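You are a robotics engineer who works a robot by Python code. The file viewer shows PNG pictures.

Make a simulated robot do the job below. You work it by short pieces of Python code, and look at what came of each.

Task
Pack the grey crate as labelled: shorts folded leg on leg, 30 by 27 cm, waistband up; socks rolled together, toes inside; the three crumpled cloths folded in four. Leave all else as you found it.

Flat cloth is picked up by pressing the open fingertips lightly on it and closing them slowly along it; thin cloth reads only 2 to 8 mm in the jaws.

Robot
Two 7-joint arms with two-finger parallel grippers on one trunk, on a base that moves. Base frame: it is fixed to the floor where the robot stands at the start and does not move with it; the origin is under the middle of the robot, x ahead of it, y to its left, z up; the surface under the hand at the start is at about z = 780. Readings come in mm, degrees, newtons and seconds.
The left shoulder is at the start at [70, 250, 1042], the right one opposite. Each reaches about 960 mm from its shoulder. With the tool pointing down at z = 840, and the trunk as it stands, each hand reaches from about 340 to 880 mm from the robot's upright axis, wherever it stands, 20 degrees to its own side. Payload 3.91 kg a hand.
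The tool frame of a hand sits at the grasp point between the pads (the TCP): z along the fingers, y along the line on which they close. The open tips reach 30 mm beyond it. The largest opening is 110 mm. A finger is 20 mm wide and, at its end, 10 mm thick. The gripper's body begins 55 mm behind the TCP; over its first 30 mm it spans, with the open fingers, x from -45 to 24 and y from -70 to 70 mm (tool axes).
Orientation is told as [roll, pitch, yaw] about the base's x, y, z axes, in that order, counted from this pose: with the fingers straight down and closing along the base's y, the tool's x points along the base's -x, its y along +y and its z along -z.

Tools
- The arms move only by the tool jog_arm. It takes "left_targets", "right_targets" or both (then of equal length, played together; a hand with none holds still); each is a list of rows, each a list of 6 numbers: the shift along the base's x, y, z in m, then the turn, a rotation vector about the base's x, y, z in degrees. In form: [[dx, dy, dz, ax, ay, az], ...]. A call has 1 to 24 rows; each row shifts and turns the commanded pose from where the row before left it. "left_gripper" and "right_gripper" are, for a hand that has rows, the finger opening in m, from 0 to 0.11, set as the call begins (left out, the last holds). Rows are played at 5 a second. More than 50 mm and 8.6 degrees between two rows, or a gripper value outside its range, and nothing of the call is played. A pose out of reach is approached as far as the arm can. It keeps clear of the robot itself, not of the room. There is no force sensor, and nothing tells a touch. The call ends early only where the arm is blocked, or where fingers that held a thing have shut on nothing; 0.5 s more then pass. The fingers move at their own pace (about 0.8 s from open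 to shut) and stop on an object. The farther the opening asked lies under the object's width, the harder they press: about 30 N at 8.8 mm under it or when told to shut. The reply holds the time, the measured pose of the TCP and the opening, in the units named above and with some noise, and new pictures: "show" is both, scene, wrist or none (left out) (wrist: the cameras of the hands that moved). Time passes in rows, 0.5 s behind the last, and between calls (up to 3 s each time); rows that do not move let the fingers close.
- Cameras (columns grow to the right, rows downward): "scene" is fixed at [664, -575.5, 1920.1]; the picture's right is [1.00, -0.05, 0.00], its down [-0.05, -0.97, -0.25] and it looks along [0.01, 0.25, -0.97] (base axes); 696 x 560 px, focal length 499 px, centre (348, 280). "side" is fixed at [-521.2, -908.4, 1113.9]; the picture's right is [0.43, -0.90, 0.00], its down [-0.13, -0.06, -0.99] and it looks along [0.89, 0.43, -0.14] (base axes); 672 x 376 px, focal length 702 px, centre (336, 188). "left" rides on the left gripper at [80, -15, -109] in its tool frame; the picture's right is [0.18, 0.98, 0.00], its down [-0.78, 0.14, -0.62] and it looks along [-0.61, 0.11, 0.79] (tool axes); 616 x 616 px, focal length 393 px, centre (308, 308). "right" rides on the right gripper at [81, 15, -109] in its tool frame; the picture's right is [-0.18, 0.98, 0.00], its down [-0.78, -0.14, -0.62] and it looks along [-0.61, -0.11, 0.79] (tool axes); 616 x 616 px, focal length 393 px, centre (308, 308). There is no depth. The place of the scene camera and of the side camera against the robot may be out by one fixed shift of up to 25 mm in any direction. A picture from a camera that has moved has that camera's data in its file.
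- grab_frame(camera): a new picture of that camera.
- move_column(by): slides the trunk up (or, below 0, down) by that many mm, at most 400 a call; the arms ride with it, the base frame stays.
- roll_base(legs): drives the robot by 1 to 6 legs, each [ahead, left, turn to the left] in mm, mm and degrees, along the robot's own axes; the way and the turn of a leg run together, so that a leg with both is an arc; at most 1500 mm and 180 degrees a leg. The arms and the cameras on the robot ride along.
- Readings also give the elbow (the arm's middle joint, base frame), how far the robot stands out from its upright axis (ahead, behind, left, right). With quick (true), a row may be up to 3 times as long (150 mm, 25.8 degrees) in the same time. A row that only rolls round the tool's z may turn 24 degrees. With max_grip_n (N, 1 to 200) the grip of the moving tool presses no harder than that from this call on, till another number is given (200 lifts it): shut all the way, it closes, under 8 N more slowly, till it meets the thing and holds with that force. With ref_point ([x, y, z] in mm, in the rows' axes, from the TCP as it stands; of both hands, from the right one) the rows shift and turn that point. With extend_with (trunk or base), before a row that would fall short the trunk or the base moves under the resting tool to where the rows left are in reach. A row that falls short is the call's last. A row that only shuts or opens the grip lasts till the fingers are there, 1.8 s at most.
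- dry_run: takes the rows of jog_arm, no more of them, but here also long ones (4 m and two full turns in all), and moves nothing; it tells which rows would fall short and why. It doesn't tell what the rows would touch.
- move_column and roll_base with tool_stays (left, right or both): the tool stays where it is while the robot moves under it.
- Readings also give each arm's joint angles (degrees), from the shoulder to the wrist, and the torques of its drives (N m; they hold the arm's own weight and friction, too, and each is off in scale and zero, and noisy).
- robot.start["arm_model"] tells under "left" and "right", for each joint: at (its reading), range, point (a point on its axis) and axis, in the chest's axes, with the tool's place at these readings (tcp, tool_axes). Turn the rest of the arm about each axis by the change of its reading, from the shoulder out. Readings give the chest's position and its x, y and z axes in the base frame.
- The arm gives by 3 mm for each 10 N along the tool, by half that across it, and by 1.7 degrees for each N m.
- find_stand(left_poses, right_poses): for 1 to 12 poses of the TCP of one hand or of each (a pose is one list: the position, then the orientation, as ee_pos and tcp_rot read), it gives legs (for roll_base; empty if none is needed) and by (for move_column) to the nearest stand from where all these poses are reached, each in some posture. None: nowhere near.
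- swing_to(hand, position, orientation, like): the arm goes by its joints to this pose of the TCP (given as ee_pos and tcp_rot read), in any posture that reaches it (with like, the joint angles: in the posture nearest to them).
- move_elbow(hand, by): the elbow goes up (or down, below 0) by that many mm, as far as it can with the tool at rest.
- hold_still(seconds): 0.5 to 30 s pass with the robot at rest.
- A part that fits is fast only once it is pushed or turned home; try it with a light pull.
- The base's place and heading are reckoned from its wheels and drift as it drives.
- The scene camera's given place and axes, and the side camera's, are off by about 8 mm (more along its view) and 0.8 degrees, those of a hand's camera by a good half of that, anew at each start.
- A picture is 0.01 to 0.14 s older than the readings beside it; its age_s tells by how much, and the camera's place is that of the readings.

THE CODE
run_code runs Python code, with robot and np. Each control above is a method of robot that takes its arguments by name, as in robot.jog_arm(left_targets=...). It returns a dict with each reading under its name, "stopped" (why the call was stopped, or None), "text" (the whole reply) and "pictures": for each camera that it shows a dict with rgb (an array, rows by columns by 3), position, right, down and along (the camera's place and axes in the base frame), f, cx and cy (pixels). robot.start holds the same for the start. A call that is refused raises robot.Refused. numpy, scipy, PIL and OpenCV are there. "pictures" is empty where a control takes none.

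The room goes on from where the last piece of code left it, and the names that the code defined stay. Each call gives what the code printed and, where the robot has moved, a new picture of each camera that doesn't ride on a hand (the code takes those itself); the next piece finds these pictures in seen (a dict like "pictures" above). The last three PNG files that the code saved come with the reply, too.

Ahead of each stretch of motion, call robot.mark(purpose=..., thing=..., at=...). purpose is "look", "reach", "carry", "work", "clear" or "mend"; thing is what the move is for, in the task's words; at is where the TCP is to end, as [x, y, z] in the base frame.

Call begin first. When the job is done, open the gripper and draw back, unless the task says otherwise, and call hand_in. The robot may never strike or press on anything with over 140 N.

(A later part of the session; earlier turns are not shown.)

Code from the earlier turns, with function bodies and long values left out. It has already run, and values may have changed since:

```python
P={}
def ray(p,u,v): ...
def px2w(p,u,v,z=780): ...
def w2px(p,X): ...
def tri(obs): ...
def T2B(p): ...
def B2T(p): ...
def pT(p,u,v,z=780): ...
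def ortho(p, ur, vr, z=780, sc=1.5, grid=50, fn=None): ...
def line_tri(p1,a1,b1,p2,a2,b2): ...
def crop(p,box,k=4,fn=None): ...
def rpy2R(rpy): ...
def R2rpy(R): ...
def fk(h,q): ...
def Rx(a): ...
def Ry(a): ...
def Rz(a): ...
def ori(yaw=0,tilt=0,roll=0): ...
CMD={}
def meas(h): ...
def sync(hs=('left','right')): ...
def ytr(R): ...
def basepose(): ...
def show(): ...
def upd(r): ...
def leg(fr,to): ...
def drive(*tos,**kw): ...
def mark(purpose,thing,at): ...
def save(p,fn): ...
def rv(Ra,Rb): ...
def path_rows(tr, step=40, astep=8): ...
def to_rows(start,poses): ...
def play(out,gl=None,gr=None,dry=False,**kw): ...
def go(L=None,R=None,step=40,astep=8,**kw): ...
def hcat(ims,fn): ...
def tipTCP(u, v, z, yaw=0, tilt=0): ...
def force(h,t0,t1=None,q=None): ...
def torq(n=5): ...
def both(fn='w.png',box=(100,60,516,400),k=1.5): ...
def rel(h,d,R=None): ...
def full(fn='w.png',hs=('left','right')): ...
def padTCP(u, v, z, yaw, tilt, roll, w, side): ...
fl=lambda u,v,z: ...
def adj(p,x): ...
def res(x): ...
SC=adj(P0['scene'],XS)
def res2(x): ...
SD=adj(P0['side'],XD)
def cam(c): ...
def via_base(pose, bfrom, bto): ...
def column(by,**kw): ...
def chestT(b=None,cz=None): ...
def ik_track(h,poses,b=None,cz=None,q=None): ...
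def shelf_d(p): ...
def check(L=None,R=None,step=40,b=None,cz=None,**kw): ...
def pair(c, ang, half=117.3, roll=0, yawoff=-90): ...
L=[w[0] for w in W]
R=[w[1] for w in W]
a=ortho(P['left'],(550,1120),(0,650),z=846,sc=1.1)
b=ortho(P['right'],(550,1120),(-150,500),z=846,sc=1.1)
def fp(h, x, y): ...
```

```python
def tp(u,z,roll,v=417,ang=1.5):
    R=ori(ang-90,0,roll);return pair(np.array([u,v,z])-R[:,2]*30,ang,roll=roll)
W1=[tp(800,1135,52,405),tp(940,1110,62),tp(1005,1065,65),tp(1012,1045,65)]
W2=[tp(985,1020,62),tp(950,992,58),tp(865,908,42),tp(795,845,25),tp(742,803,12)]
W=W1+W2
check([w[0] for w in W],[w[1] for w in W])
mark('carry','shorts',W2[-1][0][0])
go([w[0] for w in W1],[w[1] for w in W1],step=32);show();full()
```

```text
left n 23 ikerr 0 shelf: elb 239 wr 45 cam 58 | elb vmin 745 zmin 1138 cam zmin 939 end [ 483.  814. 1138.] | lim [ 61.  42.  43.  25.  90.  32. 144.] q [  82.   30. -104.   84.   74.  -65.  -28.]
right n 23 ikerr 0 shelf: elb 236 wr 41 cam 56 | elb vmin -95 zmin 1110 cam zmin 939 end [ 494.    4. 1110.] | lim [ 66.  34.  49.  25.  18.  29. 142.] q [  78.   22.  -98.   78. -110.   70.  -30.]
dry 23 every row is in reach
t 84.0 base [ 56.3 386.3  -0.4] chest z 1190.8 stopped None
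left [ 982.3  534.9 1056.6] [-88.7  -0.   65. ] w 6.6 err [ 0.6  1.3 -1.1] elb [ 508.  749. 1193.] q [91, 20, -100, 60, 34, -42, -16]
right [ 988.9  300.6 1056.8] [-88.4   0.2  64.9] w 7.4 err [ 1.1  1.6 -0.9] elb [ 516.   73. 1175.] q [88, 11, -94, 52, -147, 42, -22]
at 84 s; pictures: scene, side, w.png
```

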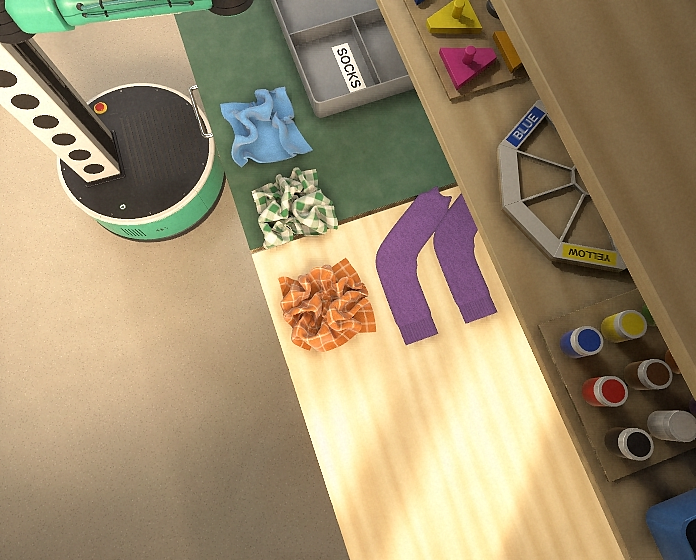

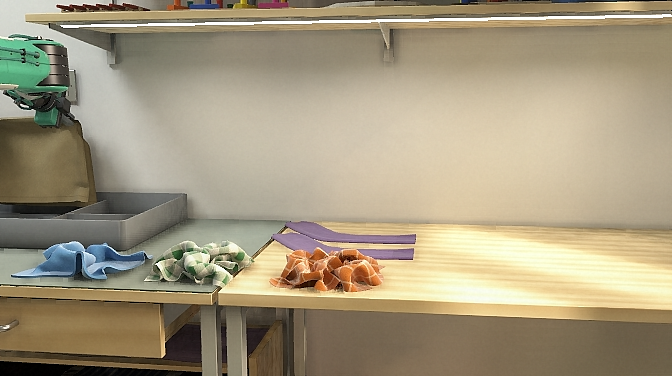

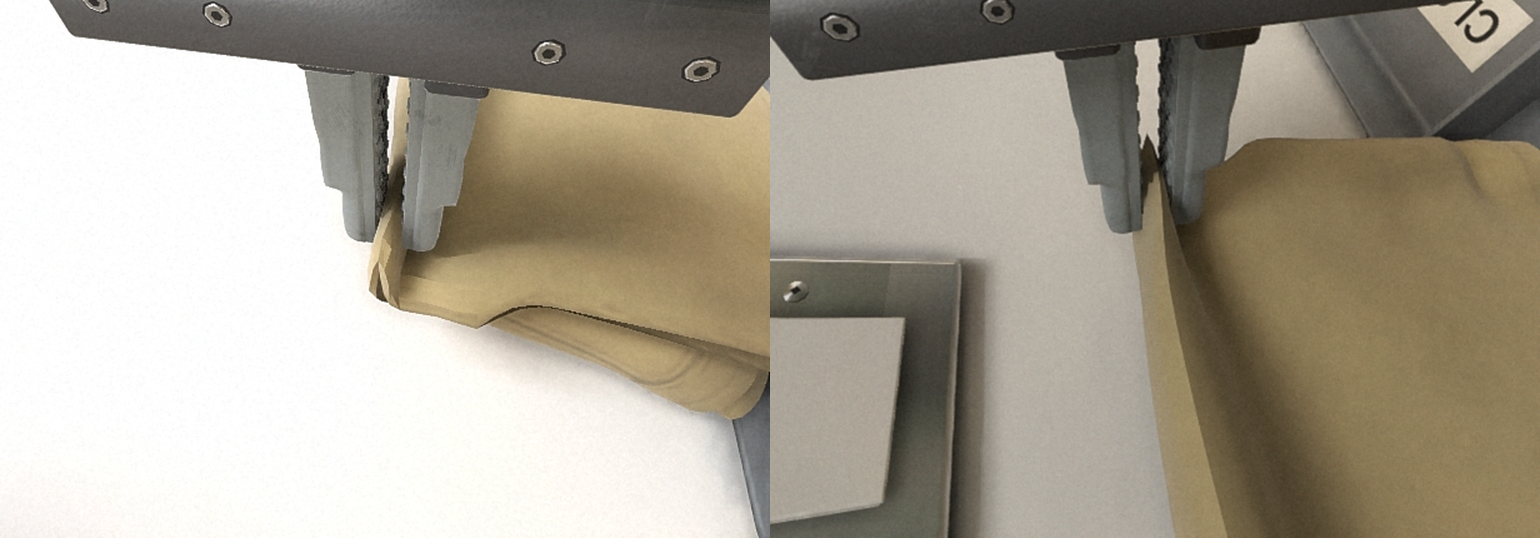

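```python
go([w[0] for w in W2[:3]],[w[1] for w in W2[:3]],step=22);show();full()
crop(cam('side'),(0,90,220,260),5,'o1.png')
```

```text
t 89.3 base [ 56.3 386.3  -0.4] chest z 1194.1 stopped None
left [841.8 534.1 929.7] [-88.6  -0.   41.9] w 6.4 err [-0.   0.4 -0.6] elb [ 484.  810. 1168.] q [86, 29, -102, 83, 47, -56, -16]
right [847.  299.3 930.2] [-88.5   0.1  42.1] w 7.0 err [-1.   0.1 -0.1] elb [ 496.    5. 1145.] q [83, 21, -97, 77, -135, 59, -20]
at 89 s; pictures: scene, side, w.png, o1.png
```

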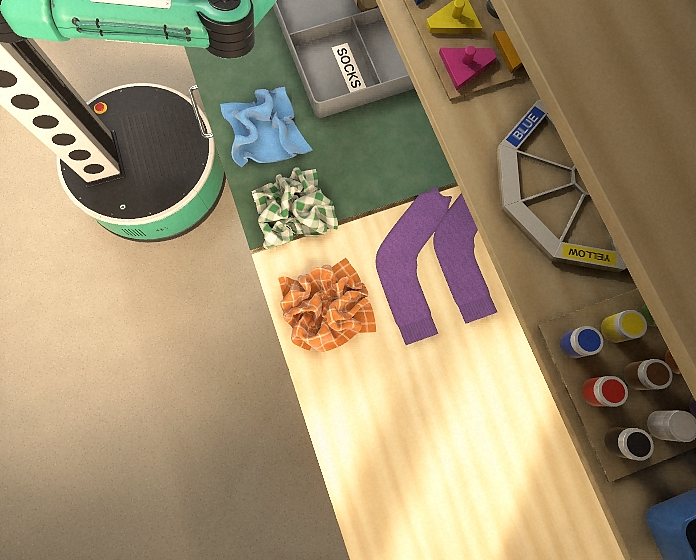

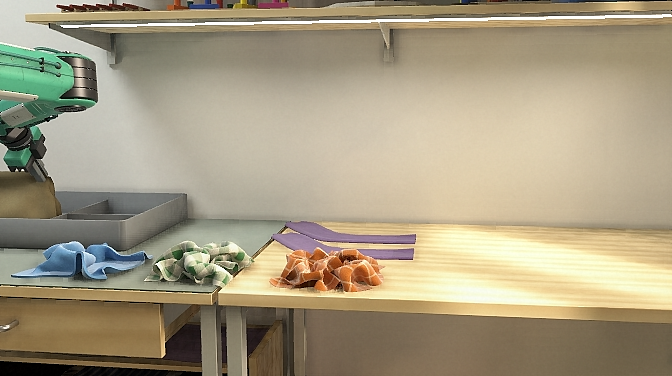

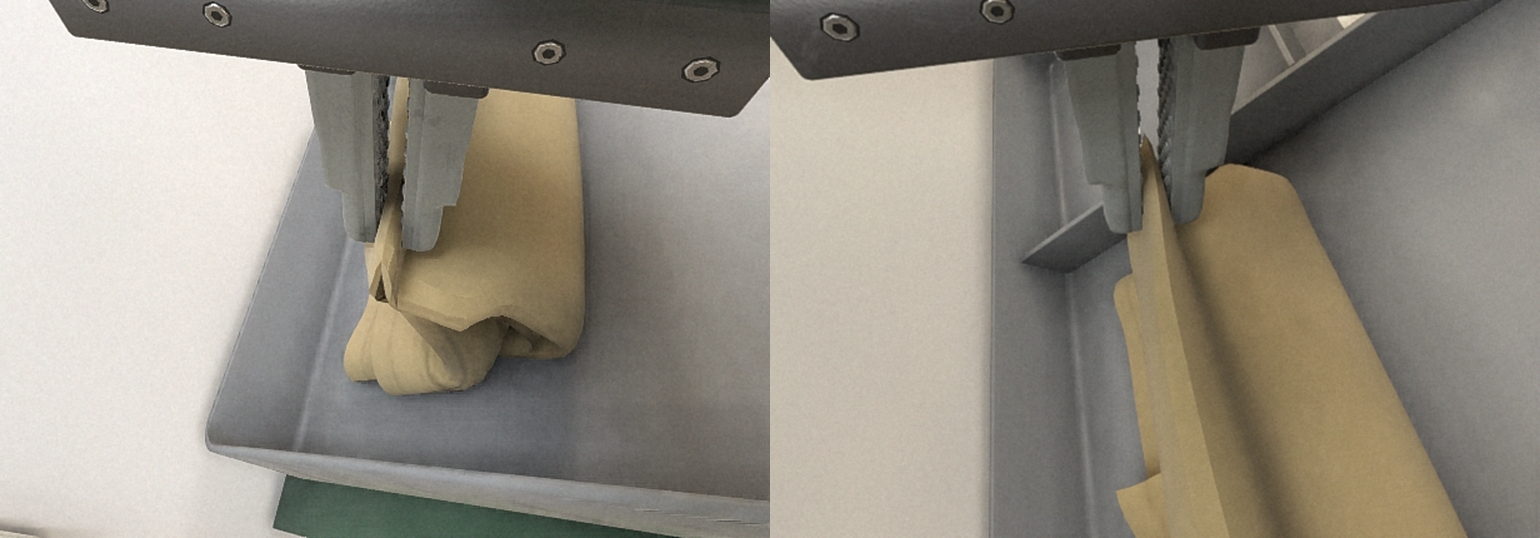

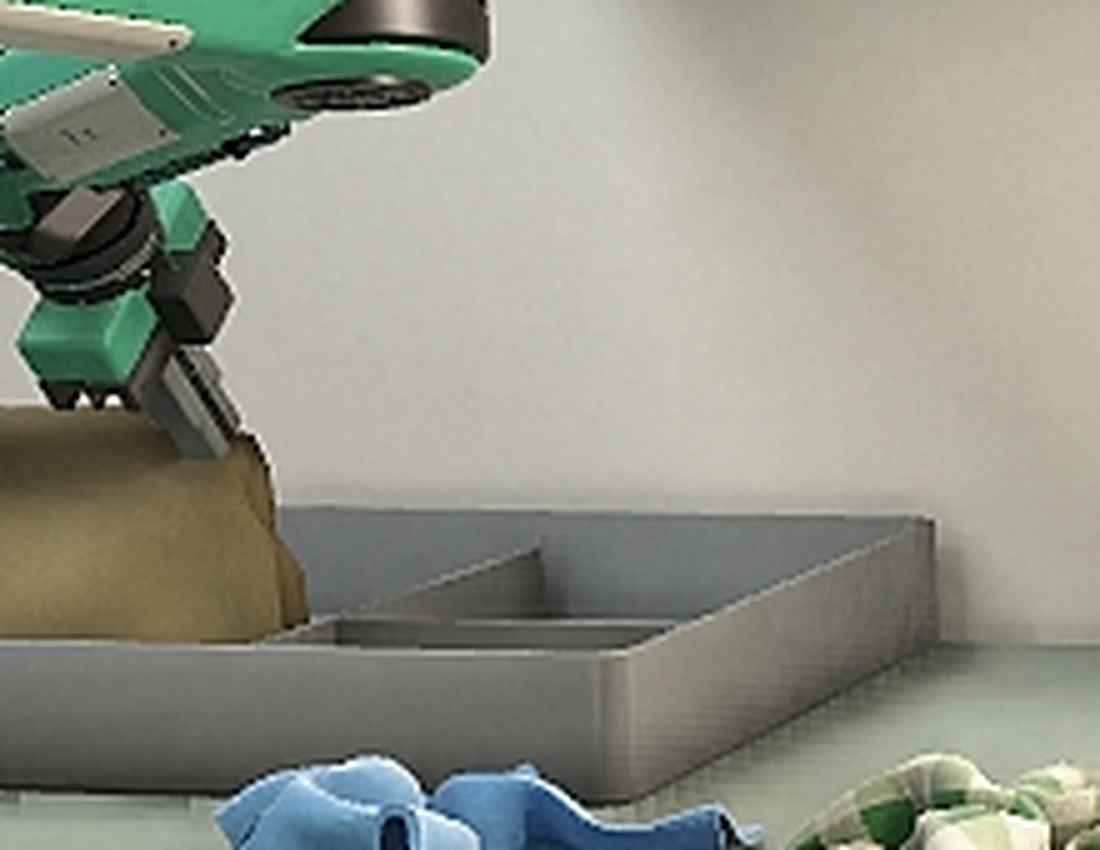

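```python
go([w[0] for w in W2[3:]],[w[1] for w in W2[3:]],step=22);show();full()
```

```text
t 91.3 base [ 56.3 386.3  -0.4] chest z 1192.3 stopped None
left [732.9 534.8 833.7] [-88.4   0.3  12.3] w 7.2 err [0.2 0.7 1.4] elb [ 477.  817. 1137.] q [82, 31, -103, 85, 73, -66, -28]
right [738.5 299.7 832.4] [-88.3  -0.   12. ] w 6.7 err [-0.3  0.1  0.1] elb [ 490.    2. 1112.] q [78, 22, -98, 79, -110, 70, -30]
at 91 s; pictures: scene, side, w.png
```

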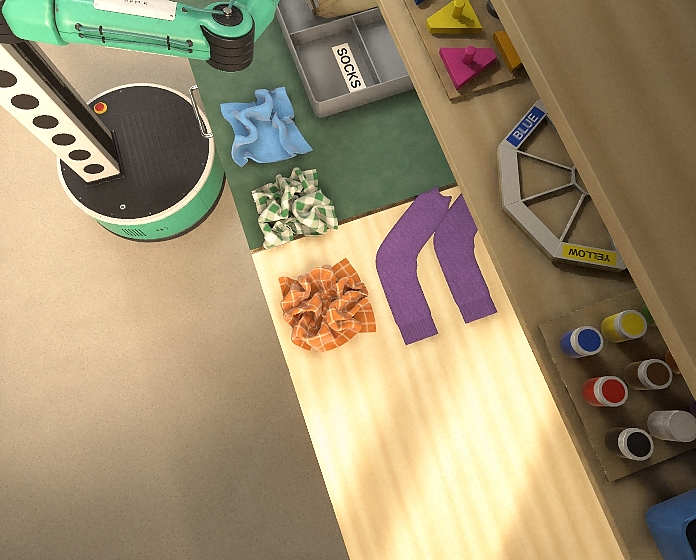

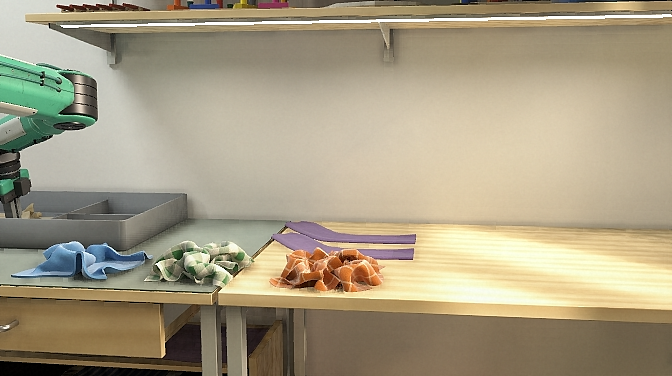

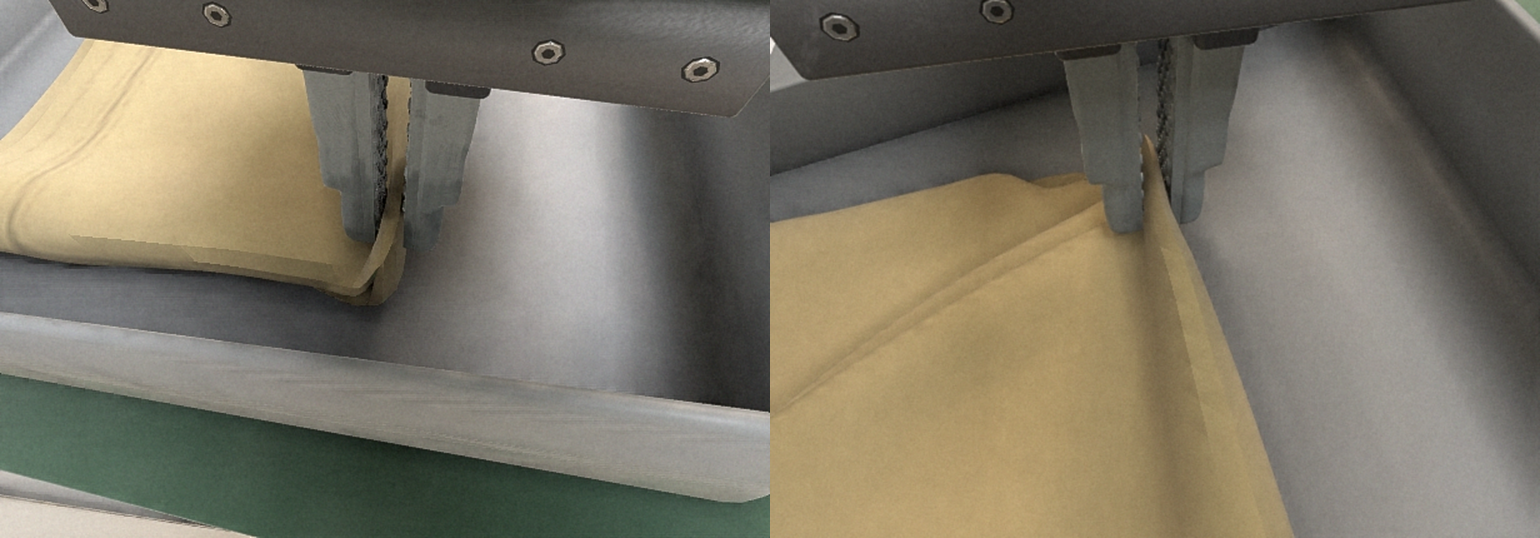

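```python
W=[tp(738,806,10),tp(712,812,6),tp(705,860,3),tp(760,985,8)]
mark('clear','shorts',W[-1][0][0])
go([w[0] for w in W],[w[1] for w in W],step=35,gl=36,gr=36);show();full()
a=ortho(P['left'],(620,1080),(150,620),z=792,sc=1.5);b=ortho(P['right'],(620,1080),(0,450),z=792,sc=1.5);hcat([a,b],'o1.png')
```

```text
t 94.0 base [ 56.3 386.3  -0.4] chest z 1192.3 stopped None
left [ 752.2  535.6 1014.8] [-88.4   0.2   8.1] w 36.2 err [-0.6  1.5  0.1] elb [ 480.  816. 1226.] q [96, 31, -97, 83, 89, -82, -35]
right [ 758.9  299.4 1014.7] [-88.3  -0.    8. ] w 35.8 err [-0.  -0.3 -0. ] elb [ 499.    6. 1200.] q [91, 21, -90, 77, -96, 86, -36]
at 94 s; pictures: scene, side, w.png, o1.png
```

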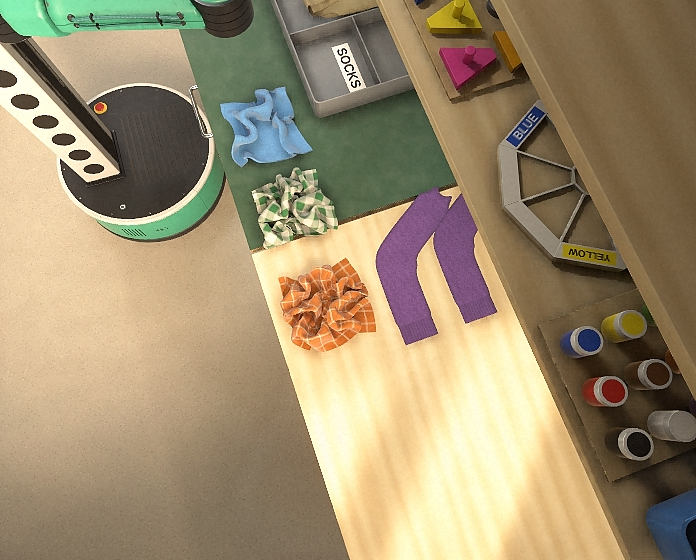

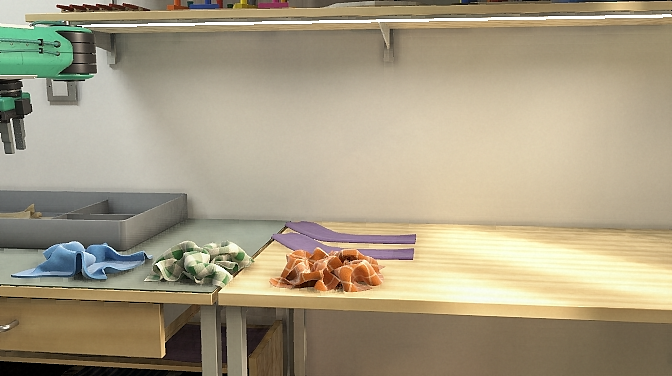

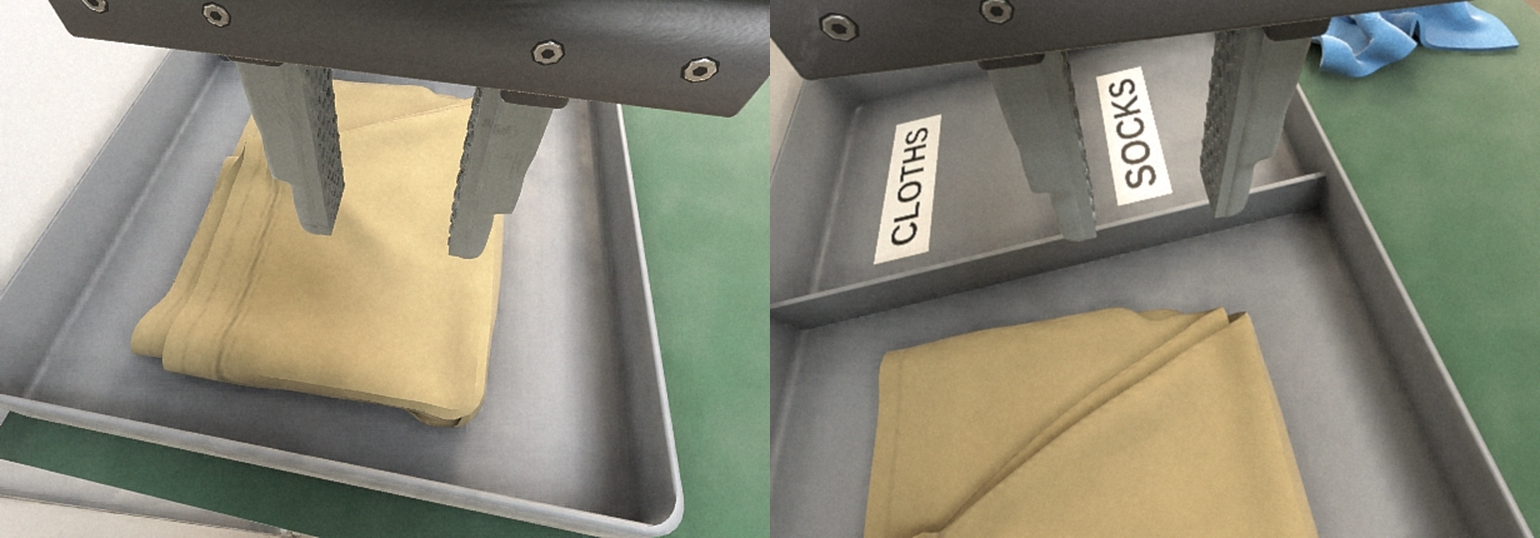

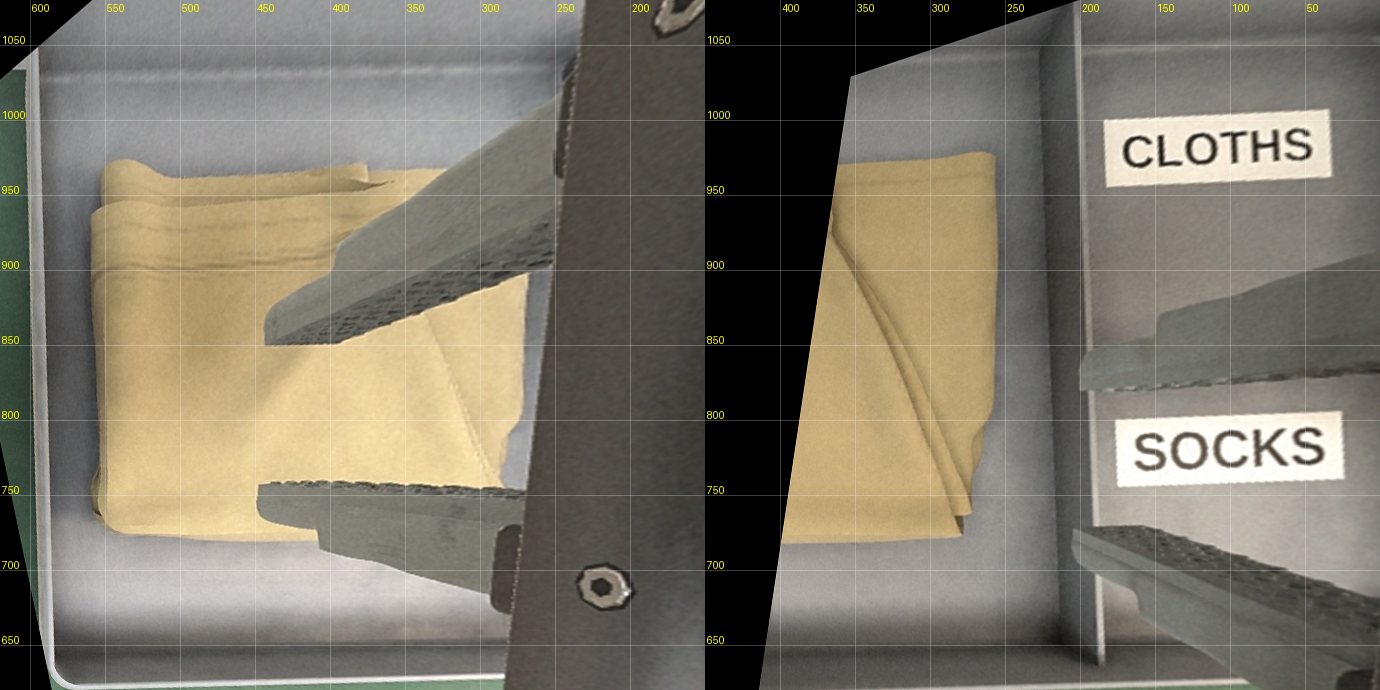

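```python
PS=dict(P)
sdp=cam('side');scp=cam('scene')
hcat([crop(sdp,(0,185,110,235),8),crop(scp,(285,0,385,50),8)],'o1.png')
for q in ((33,205),(0,213),(20,212),(42,214)):
    d=B2T(ray(SD,*q));o=B2T(SD['position']);print(q,o+d*(730-o[0])/d[0],o+d*(970-o[0])/d[0])
print(pT(P['right'],*fp('right',1247,314),800),pT(P['right'],*fp('right',1247,314),820))
```

```text
(33, 205) [730.  225.6 868.6] [970.  377.7 826.9]
(0, 213) [730.  310.1 848.3] [970.  476.  803.2]
(20, 212) [730.  259.4 851.6] [970.  417.  807.1]
(42, 214) [730.  204.7 848. ] [970.  353.4 802.9]
[724.7 282.3 800. ] [726.6 288.6 820. ]
at 94 s; pictures: o1.png
```

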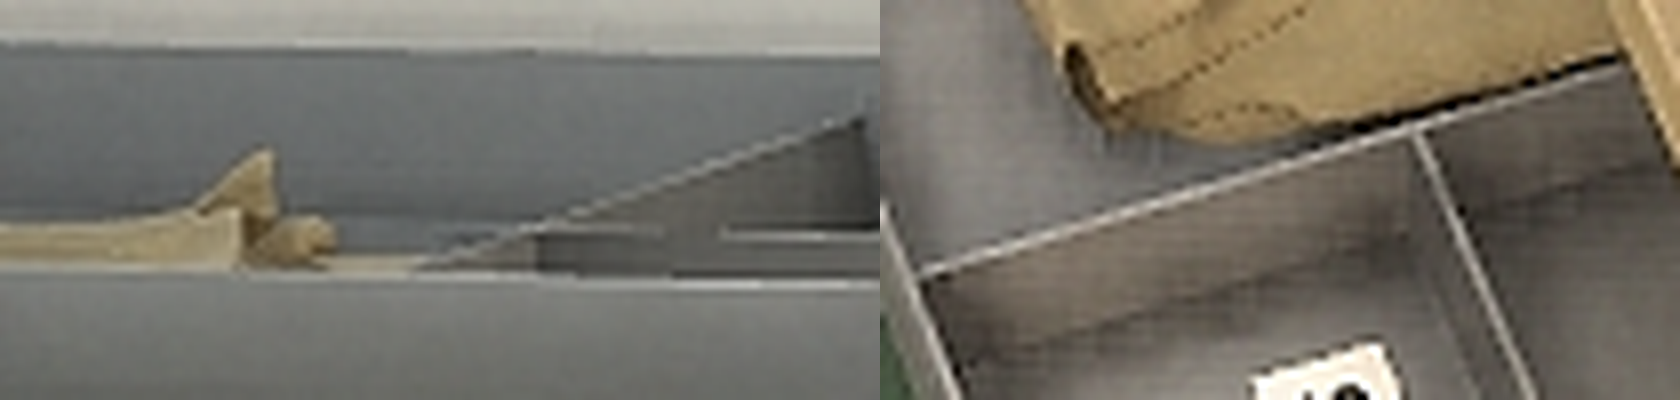

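```python
mark('reach','socks',[980,-370,900])
column(-100)
r=drive((60,-440,-8),(160,-565,-15));show()
L=[([985,-365,900],ori(-56,0))];R=[([850,-625,900],ori(0,0))]
check(L,R)
```

```text
t 101.7 base [ 151.7 -559.5  -15. ] chest z 1092.4 stopped None
left [ 868.8 -589.1  915.1] [-103.     0.2    8.1] w 36.2 err [0. 0. 0.] elb [ 677. -249. 1126.] q [96, 30, -97, 83, 89, -82, -35]
right [ 815.  -818.8  914.9] [-103.   -0.    8.] w 35.8 err [0. 0. 0.] elb [  491. -1038.  1102.] q [91, 21, -90, 77, -96, 86, -36]
left n 13 ikerr 0 shelf: elb 155 wr 160 cam 241 | elb vmin -244 zmin 1108 cam zmin 1009 end [ 658. -192. 1108.] | lim [ 75.  54.  49.  53.  69.  28. 137.] q [ 93.  39. -98.  55.  95. -87. -25.]
right n 13 ikerr 0 shelf: elb 253 wr 160 cam 241 | elb vmin -1025 zmin 1093 cam zmin 1009 end [ 554. -848. 1093.] | lim [79. 15. 56. 45. 69. 25. 32.] q [  90.   -8.  -91.   47.  -90.   90. -140.]
dry 13 every row is in reach
at 102 s; pictures: scene, side
```

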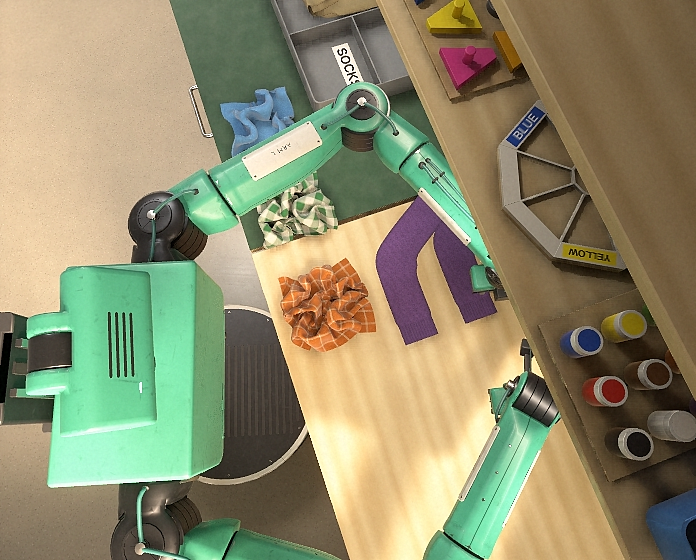

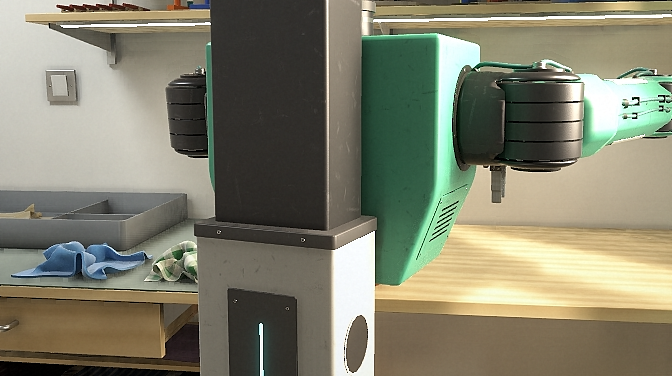

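```python
go(L,R,gl=44,gr=40,step=45);show();full()
a=ortho(P['left'],(780,1090),(-520,-220),z=784,sc=2.2);b=ortho(P['right'],(700,1010),(-750,-450),z=784,sc=2.2);hcat([a,b],'o1.png')
```

```text
t 105.0 base [ 151.6 -559.5  -14.9] chest z 1092.4 stopped None
left [ 984.8 -365.6  899.2] [-56.2  -0.1  -0.1] w 44.2 err [-0.2 -0.6 -0.8] elb [ 657. -183. 1107.] q [93, 40, -96, 58, 94, -88, -24]
right [ 850.5 -623.7  900.3] [-0.  -0.1 -0. ] w 39.8 err [0.5 1.3 0.3] elb [ 556. -855. 1094.] q [90, -7, -90, 50, -90, 90, -138]
at 105 s; pictures: scene, side, w.png, o1.png
```

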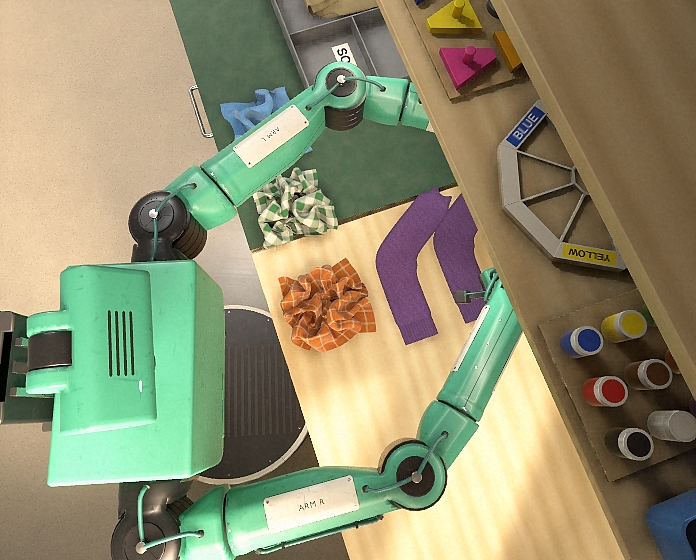

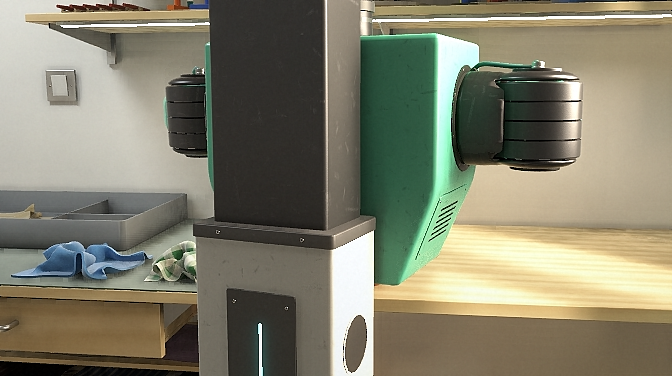

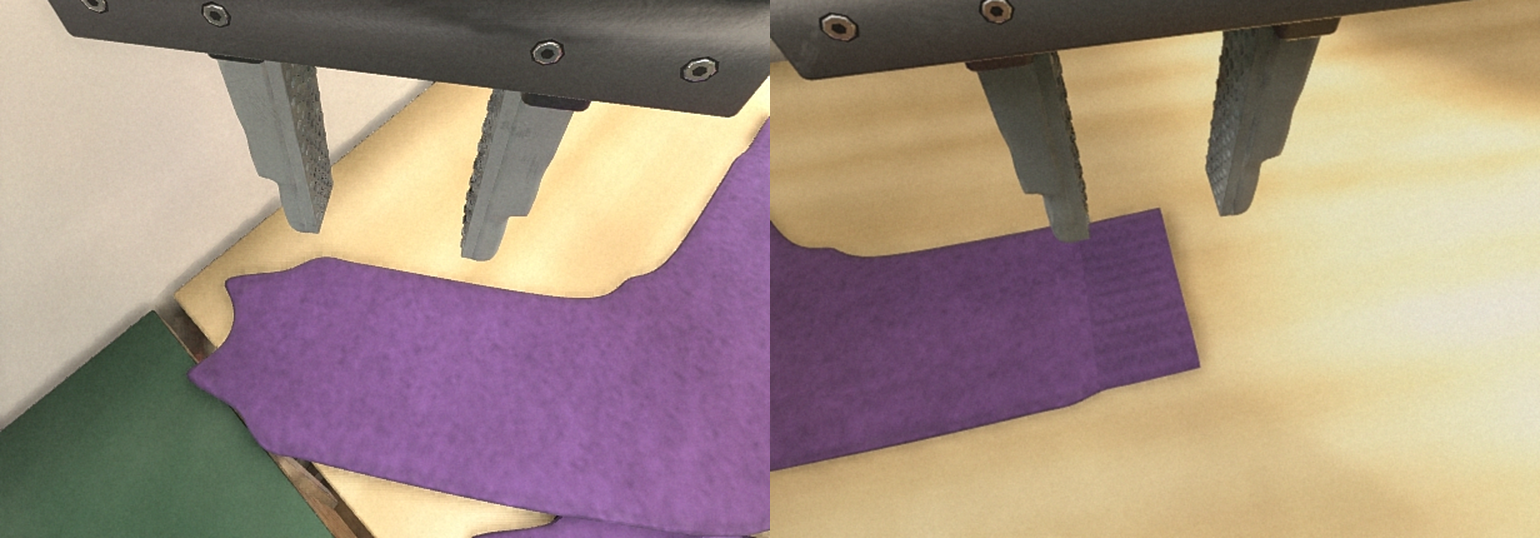

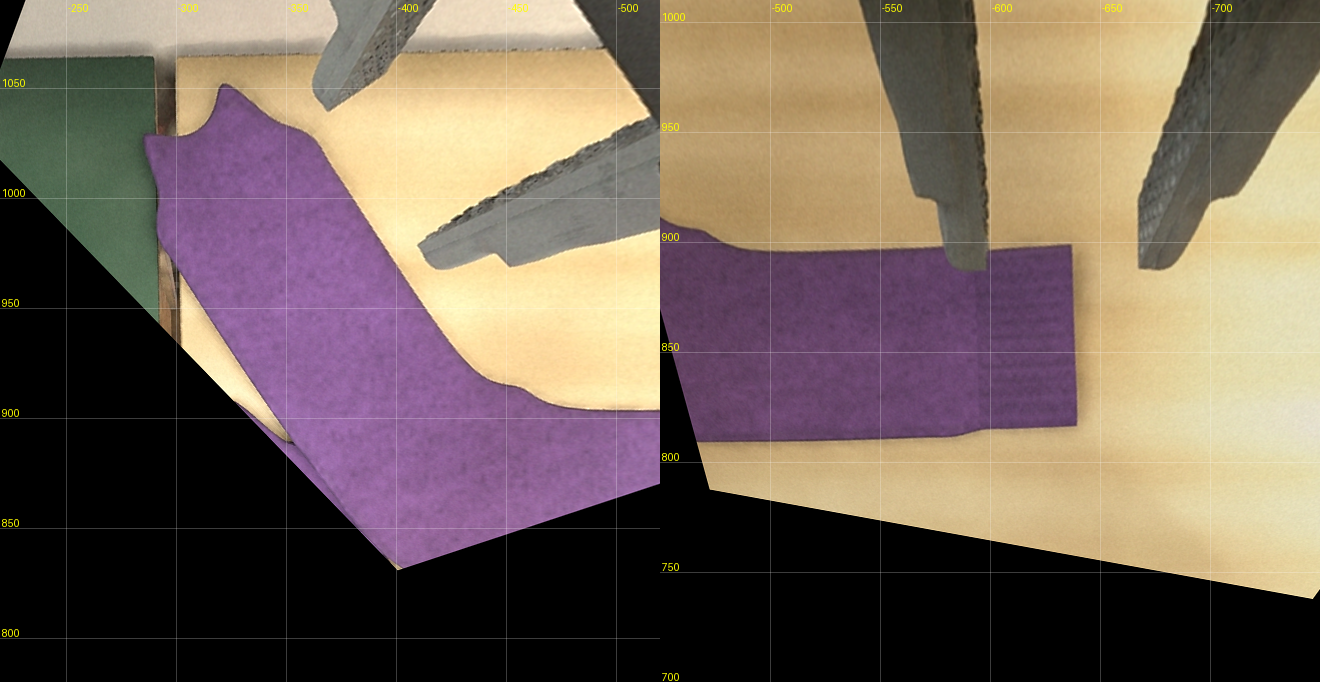

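```python
f34=np.array([.829,.559,0])
tc=np.array([1031,-310,0])-45*f34
mark('reach','socks',tc+[0,0,810])
go([tipTCP(*tc[:2],810,-56,12),tipTCP(*tc[:2],792,-56,15),tipTCP(*tc[:2],779.5,-56,15)+(8,)],[tipTCP(857,-607,810),tipTCP(857,-607,792),tipTCP(857,-607,779.5)+(8,)]);show();both()
```

```text
t 106.6 base [ 151.6 -559.4  -14.9] chest z 1093.5 stopped None
left [ 995.1 -336.8  810.9] [-56.   14.8   0. ] w 44.2 err [ 0.3 -0.1 -0.2] elb [ 634. -138. 1056.] q [82, 47, -92, 61, 96, -68, -29]
right [ 857.3 -605.9  810.3] [ 0.  -0.2 -0. ] w 39.8 err [0.3 1.1 0.8] elb [ 554. -821. 1047.] q [83, -12, -94, 42, -93, 83, -141]
at 107 s; pictures: scene, side, w.png
```

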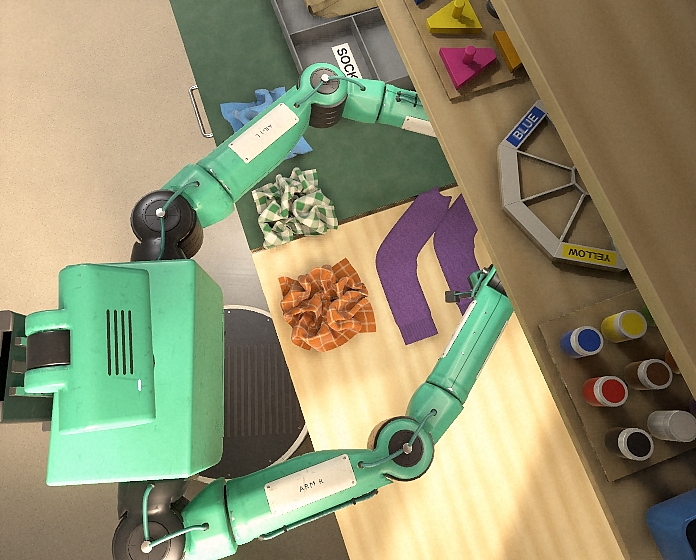

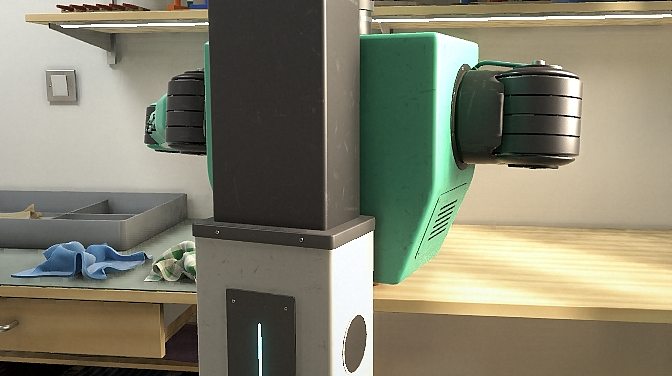

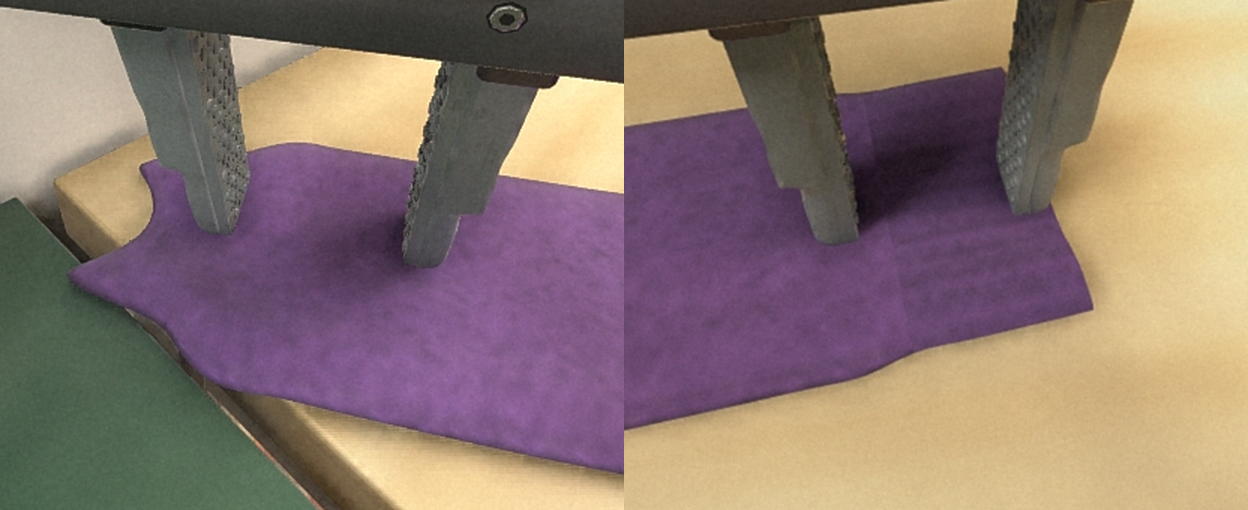

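```python
def pinch(spec,steps=3,wend=14):
    # spec: hand -> (start opening, horizontal unit vector toward the finger that stays, or None)
    hs=list(spec);prev={h:spec[h][0] for h in hs}
    for i in range(1,steps+1):
        kw={};W={}
        for h in hs:
            w0,d=spec[h];w=w0+(wend-w0)*i/(steps-1) if i<steps else 0
            mv=(prev[h]-(w if i<steps else 6))/2;prev[h]=w
            W[h]=[rel(h,(0 if d is None else np.array(d,float))*mv+np.array([0,0,0.]))];kw['gl' if h=='left' else 'gr']=w
        go(W.get('left'),W.get('right'),**kw)
go([rel('left',[0,0,-2.5])],[rel('right',[0,0,-1])]);show()
pinch({'left':(44,-f34),'right':(40,[0,1,0])});show();both()
```

```text
t 106.9 base [ 151.6 -559.4  -14.9] chest z 1093.5 stopped None
left [ 995.  -336.9  810.5] [-56.   14.9   0. ] w 44.2 err [ 0.3 -0.2  1.9] elb [ 634. -138. 1055.] q [82, 47, -92, 61, 96, -68, -29]
right [ 857.2 -605.9  810.4] [-0.  -0.1 -0. ] w 39.8 err [0.2 1.1 1.9] elb [ 554. -821. 1046.] q [83, -12, -94, 42, -93, 83, -141]
t 109.3 base [ 151.6 -559.4  -14.9] chest z 1091.4 stopped None
left [ 979.6 -347.2  810.3] [-55.8  15.   -0.2] w 3.4 err [0.6 0.2 1.7] elb [ 629. -130. 1060.] q [84, 49, -94, 66, 96, -67, -26]
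right [ 857.6 -589.6  810.4] [-0.1 -0.3 -0.2] w 5.0 err [0.6 0.4 1.9] elb [ 554. -802. 1045.] q [83, -14, -94, 39, -93, 84, -142]
at 109 s; pictures: scene, side, w.png
```

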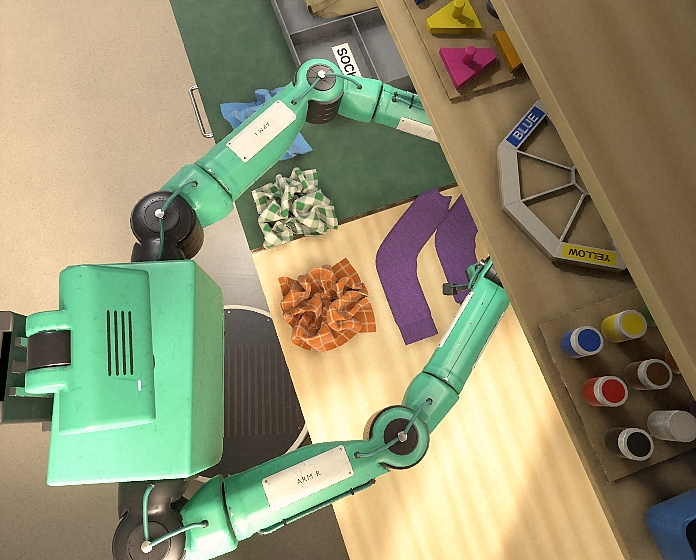

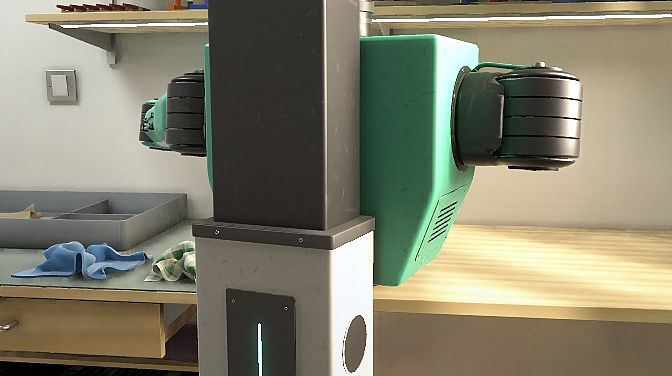

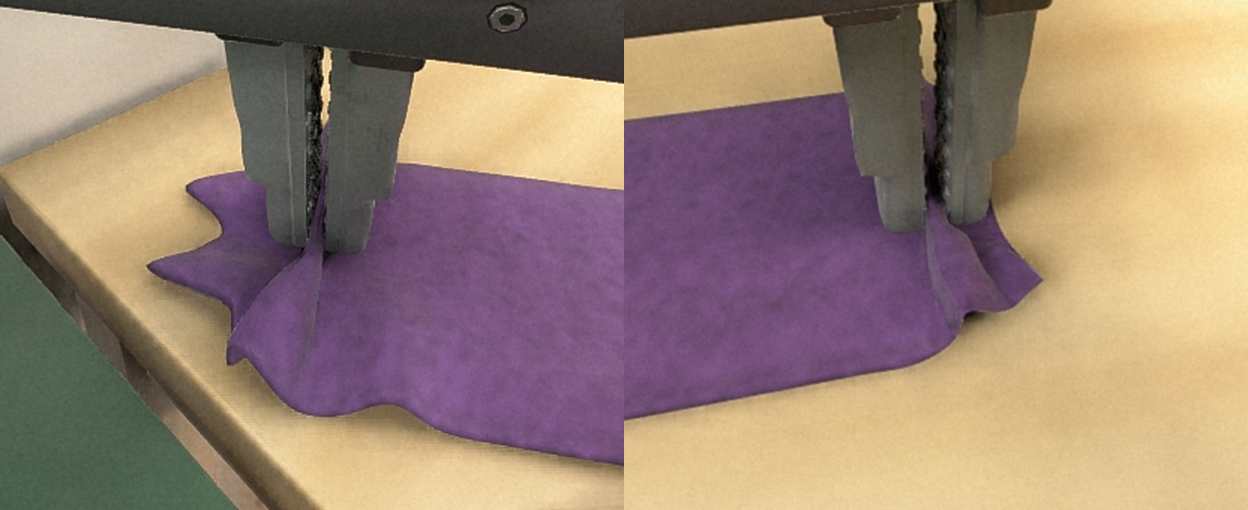

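```python
pl,Rl=CMD['left'];pr,Rr=CMD['right'];m=np.array([.894,-.449,0]);D=np.array([-145,-4,0.])
offs=[np.array([-8,3,50.]),np.array([-50,15,120.]),D*.8-m*60+[0,0,145],D-m*100+[0,0,125],D-m*72+[0,0,92],D-m*32+[0,0,52],D+[0,0,10]]
L=[(pl+o,Rl) for o in offs];R=[(pr+o,Rr) for o in offs]
check(L,R)
mark('carry','socks',L[-1][0])
go(L[:4],R[:4],step=35);show();full()
```

```text
left n 17 ikerr 0 shelf: elb 215 wr 125 cam 224 | elb vmin -129 zmin 1068 cam zmin 903 end [ 559.  -45. 1076.] | lim [ 73.  68.  49.  27.  67.  36. 146.] q [ 86.  64. -98.  99.  88. -64.  -6.]
right n 17 ikerr 0 shelf: elb 243 wr 127 cam 223 | elb vmin -921 zmin 1050 cam zmin 928 end [ 540. -920. 1050.] | lim [76.  9. 52. 38. 69. 22. 31.] q [  84.    3.  -95.   82.  -95.   84. -115.]
dry 17 every row is in reach
t 112.5 base [ 151.6 -559.5  -14.9] chest z 1092.5 stopped None
left [ 744.3 -306.4  933. ] [-56.  15.   0.] w 3.2 err [-0.3  0.  -0.6] elb [ 476.   18. 1099.] q [94, 80, -90, 118, 93, -78, -3]
right [ 622.2 -548.5  934.3] [-0.1 -0.  -0.1] w 3.5 err [-0.4  0.6  0.8] elb [ 545. -912. 1114.] q [93, 1, -88, 98, -87, 92, -98]
at 113 s; pictures: scene, side, w.png
```

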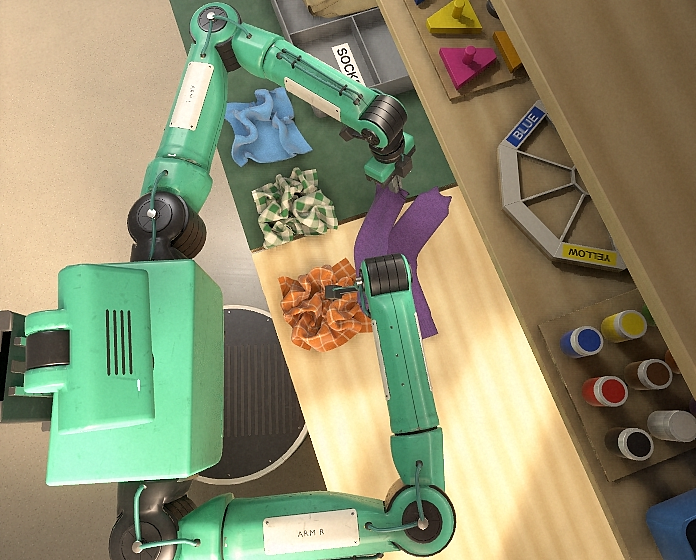

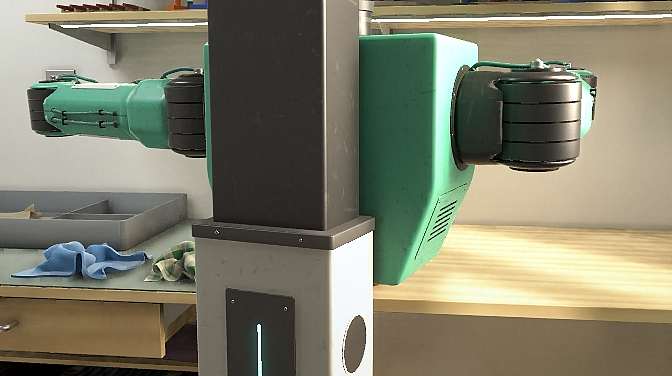

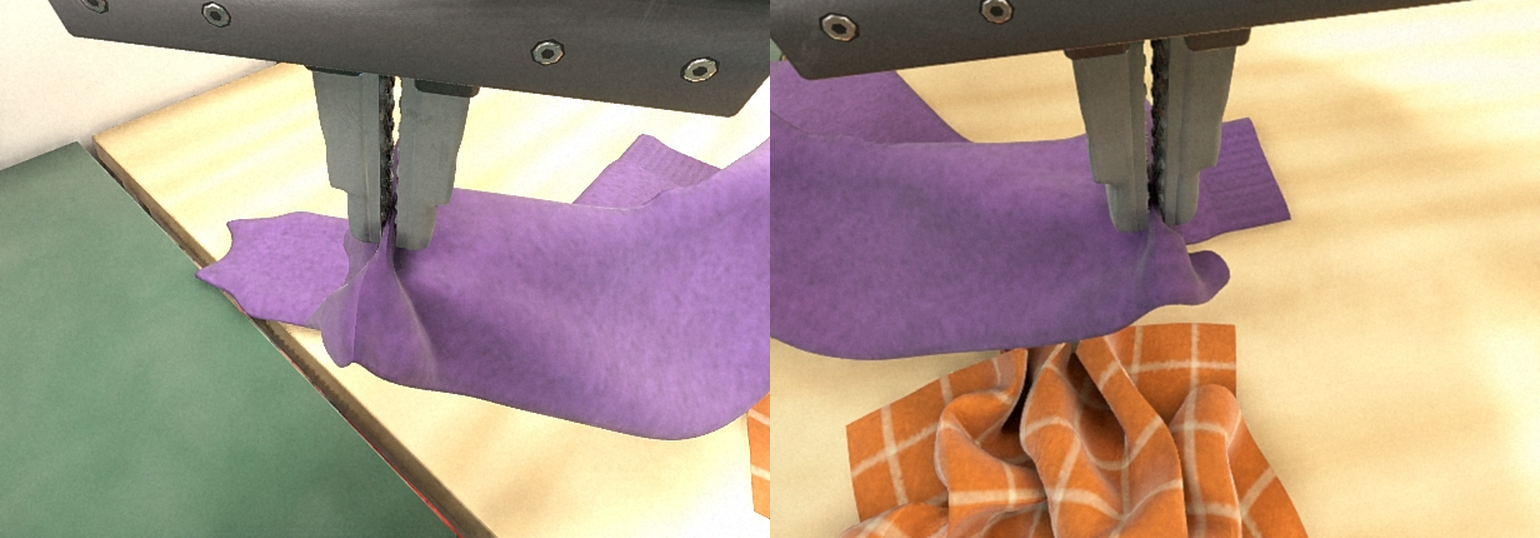

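```python
offs=[D-m*50+[0,0,105],D-m*30+[0,0,70],D-m*8+[0,0,32],D+[0,0,9]]
L=[(pl+o,Rl) for o in offs];R=[(pr+o,Rr) for o in offs]
go(L,R,step=28);show();full()
a=ortho(P['left'],(640,950),(-520,-220),z=784,sc=2.2);b=ortho(P['right'],(600,910),(-700,-400),z=784,sc=2.2);hcat([a,b],'o1.png')
```

```text
t 115.6 base [ 151.6 -559.4  -14.9] chest z 1091.7 stopped None
left [ 834.2 -352.1  816.7] [-56.1  14.9   0.1] w 3.2 err [ 0.2 -0.8 -0.9] elb [ 559.  -41. 1073.] q [85, 65, -96, 100, 87, -64, -5]
right [ 712.6 -593.7  818. ] [ 0.  -0.2 -0.2] w 3.5 err [0.6 0.3 0.5] elb [ 541. -922. 1051.] q [84, 3, -95, 83, -95, 84, -114]
at 116 s; pictures: scene, side, w.png, o1.png
```

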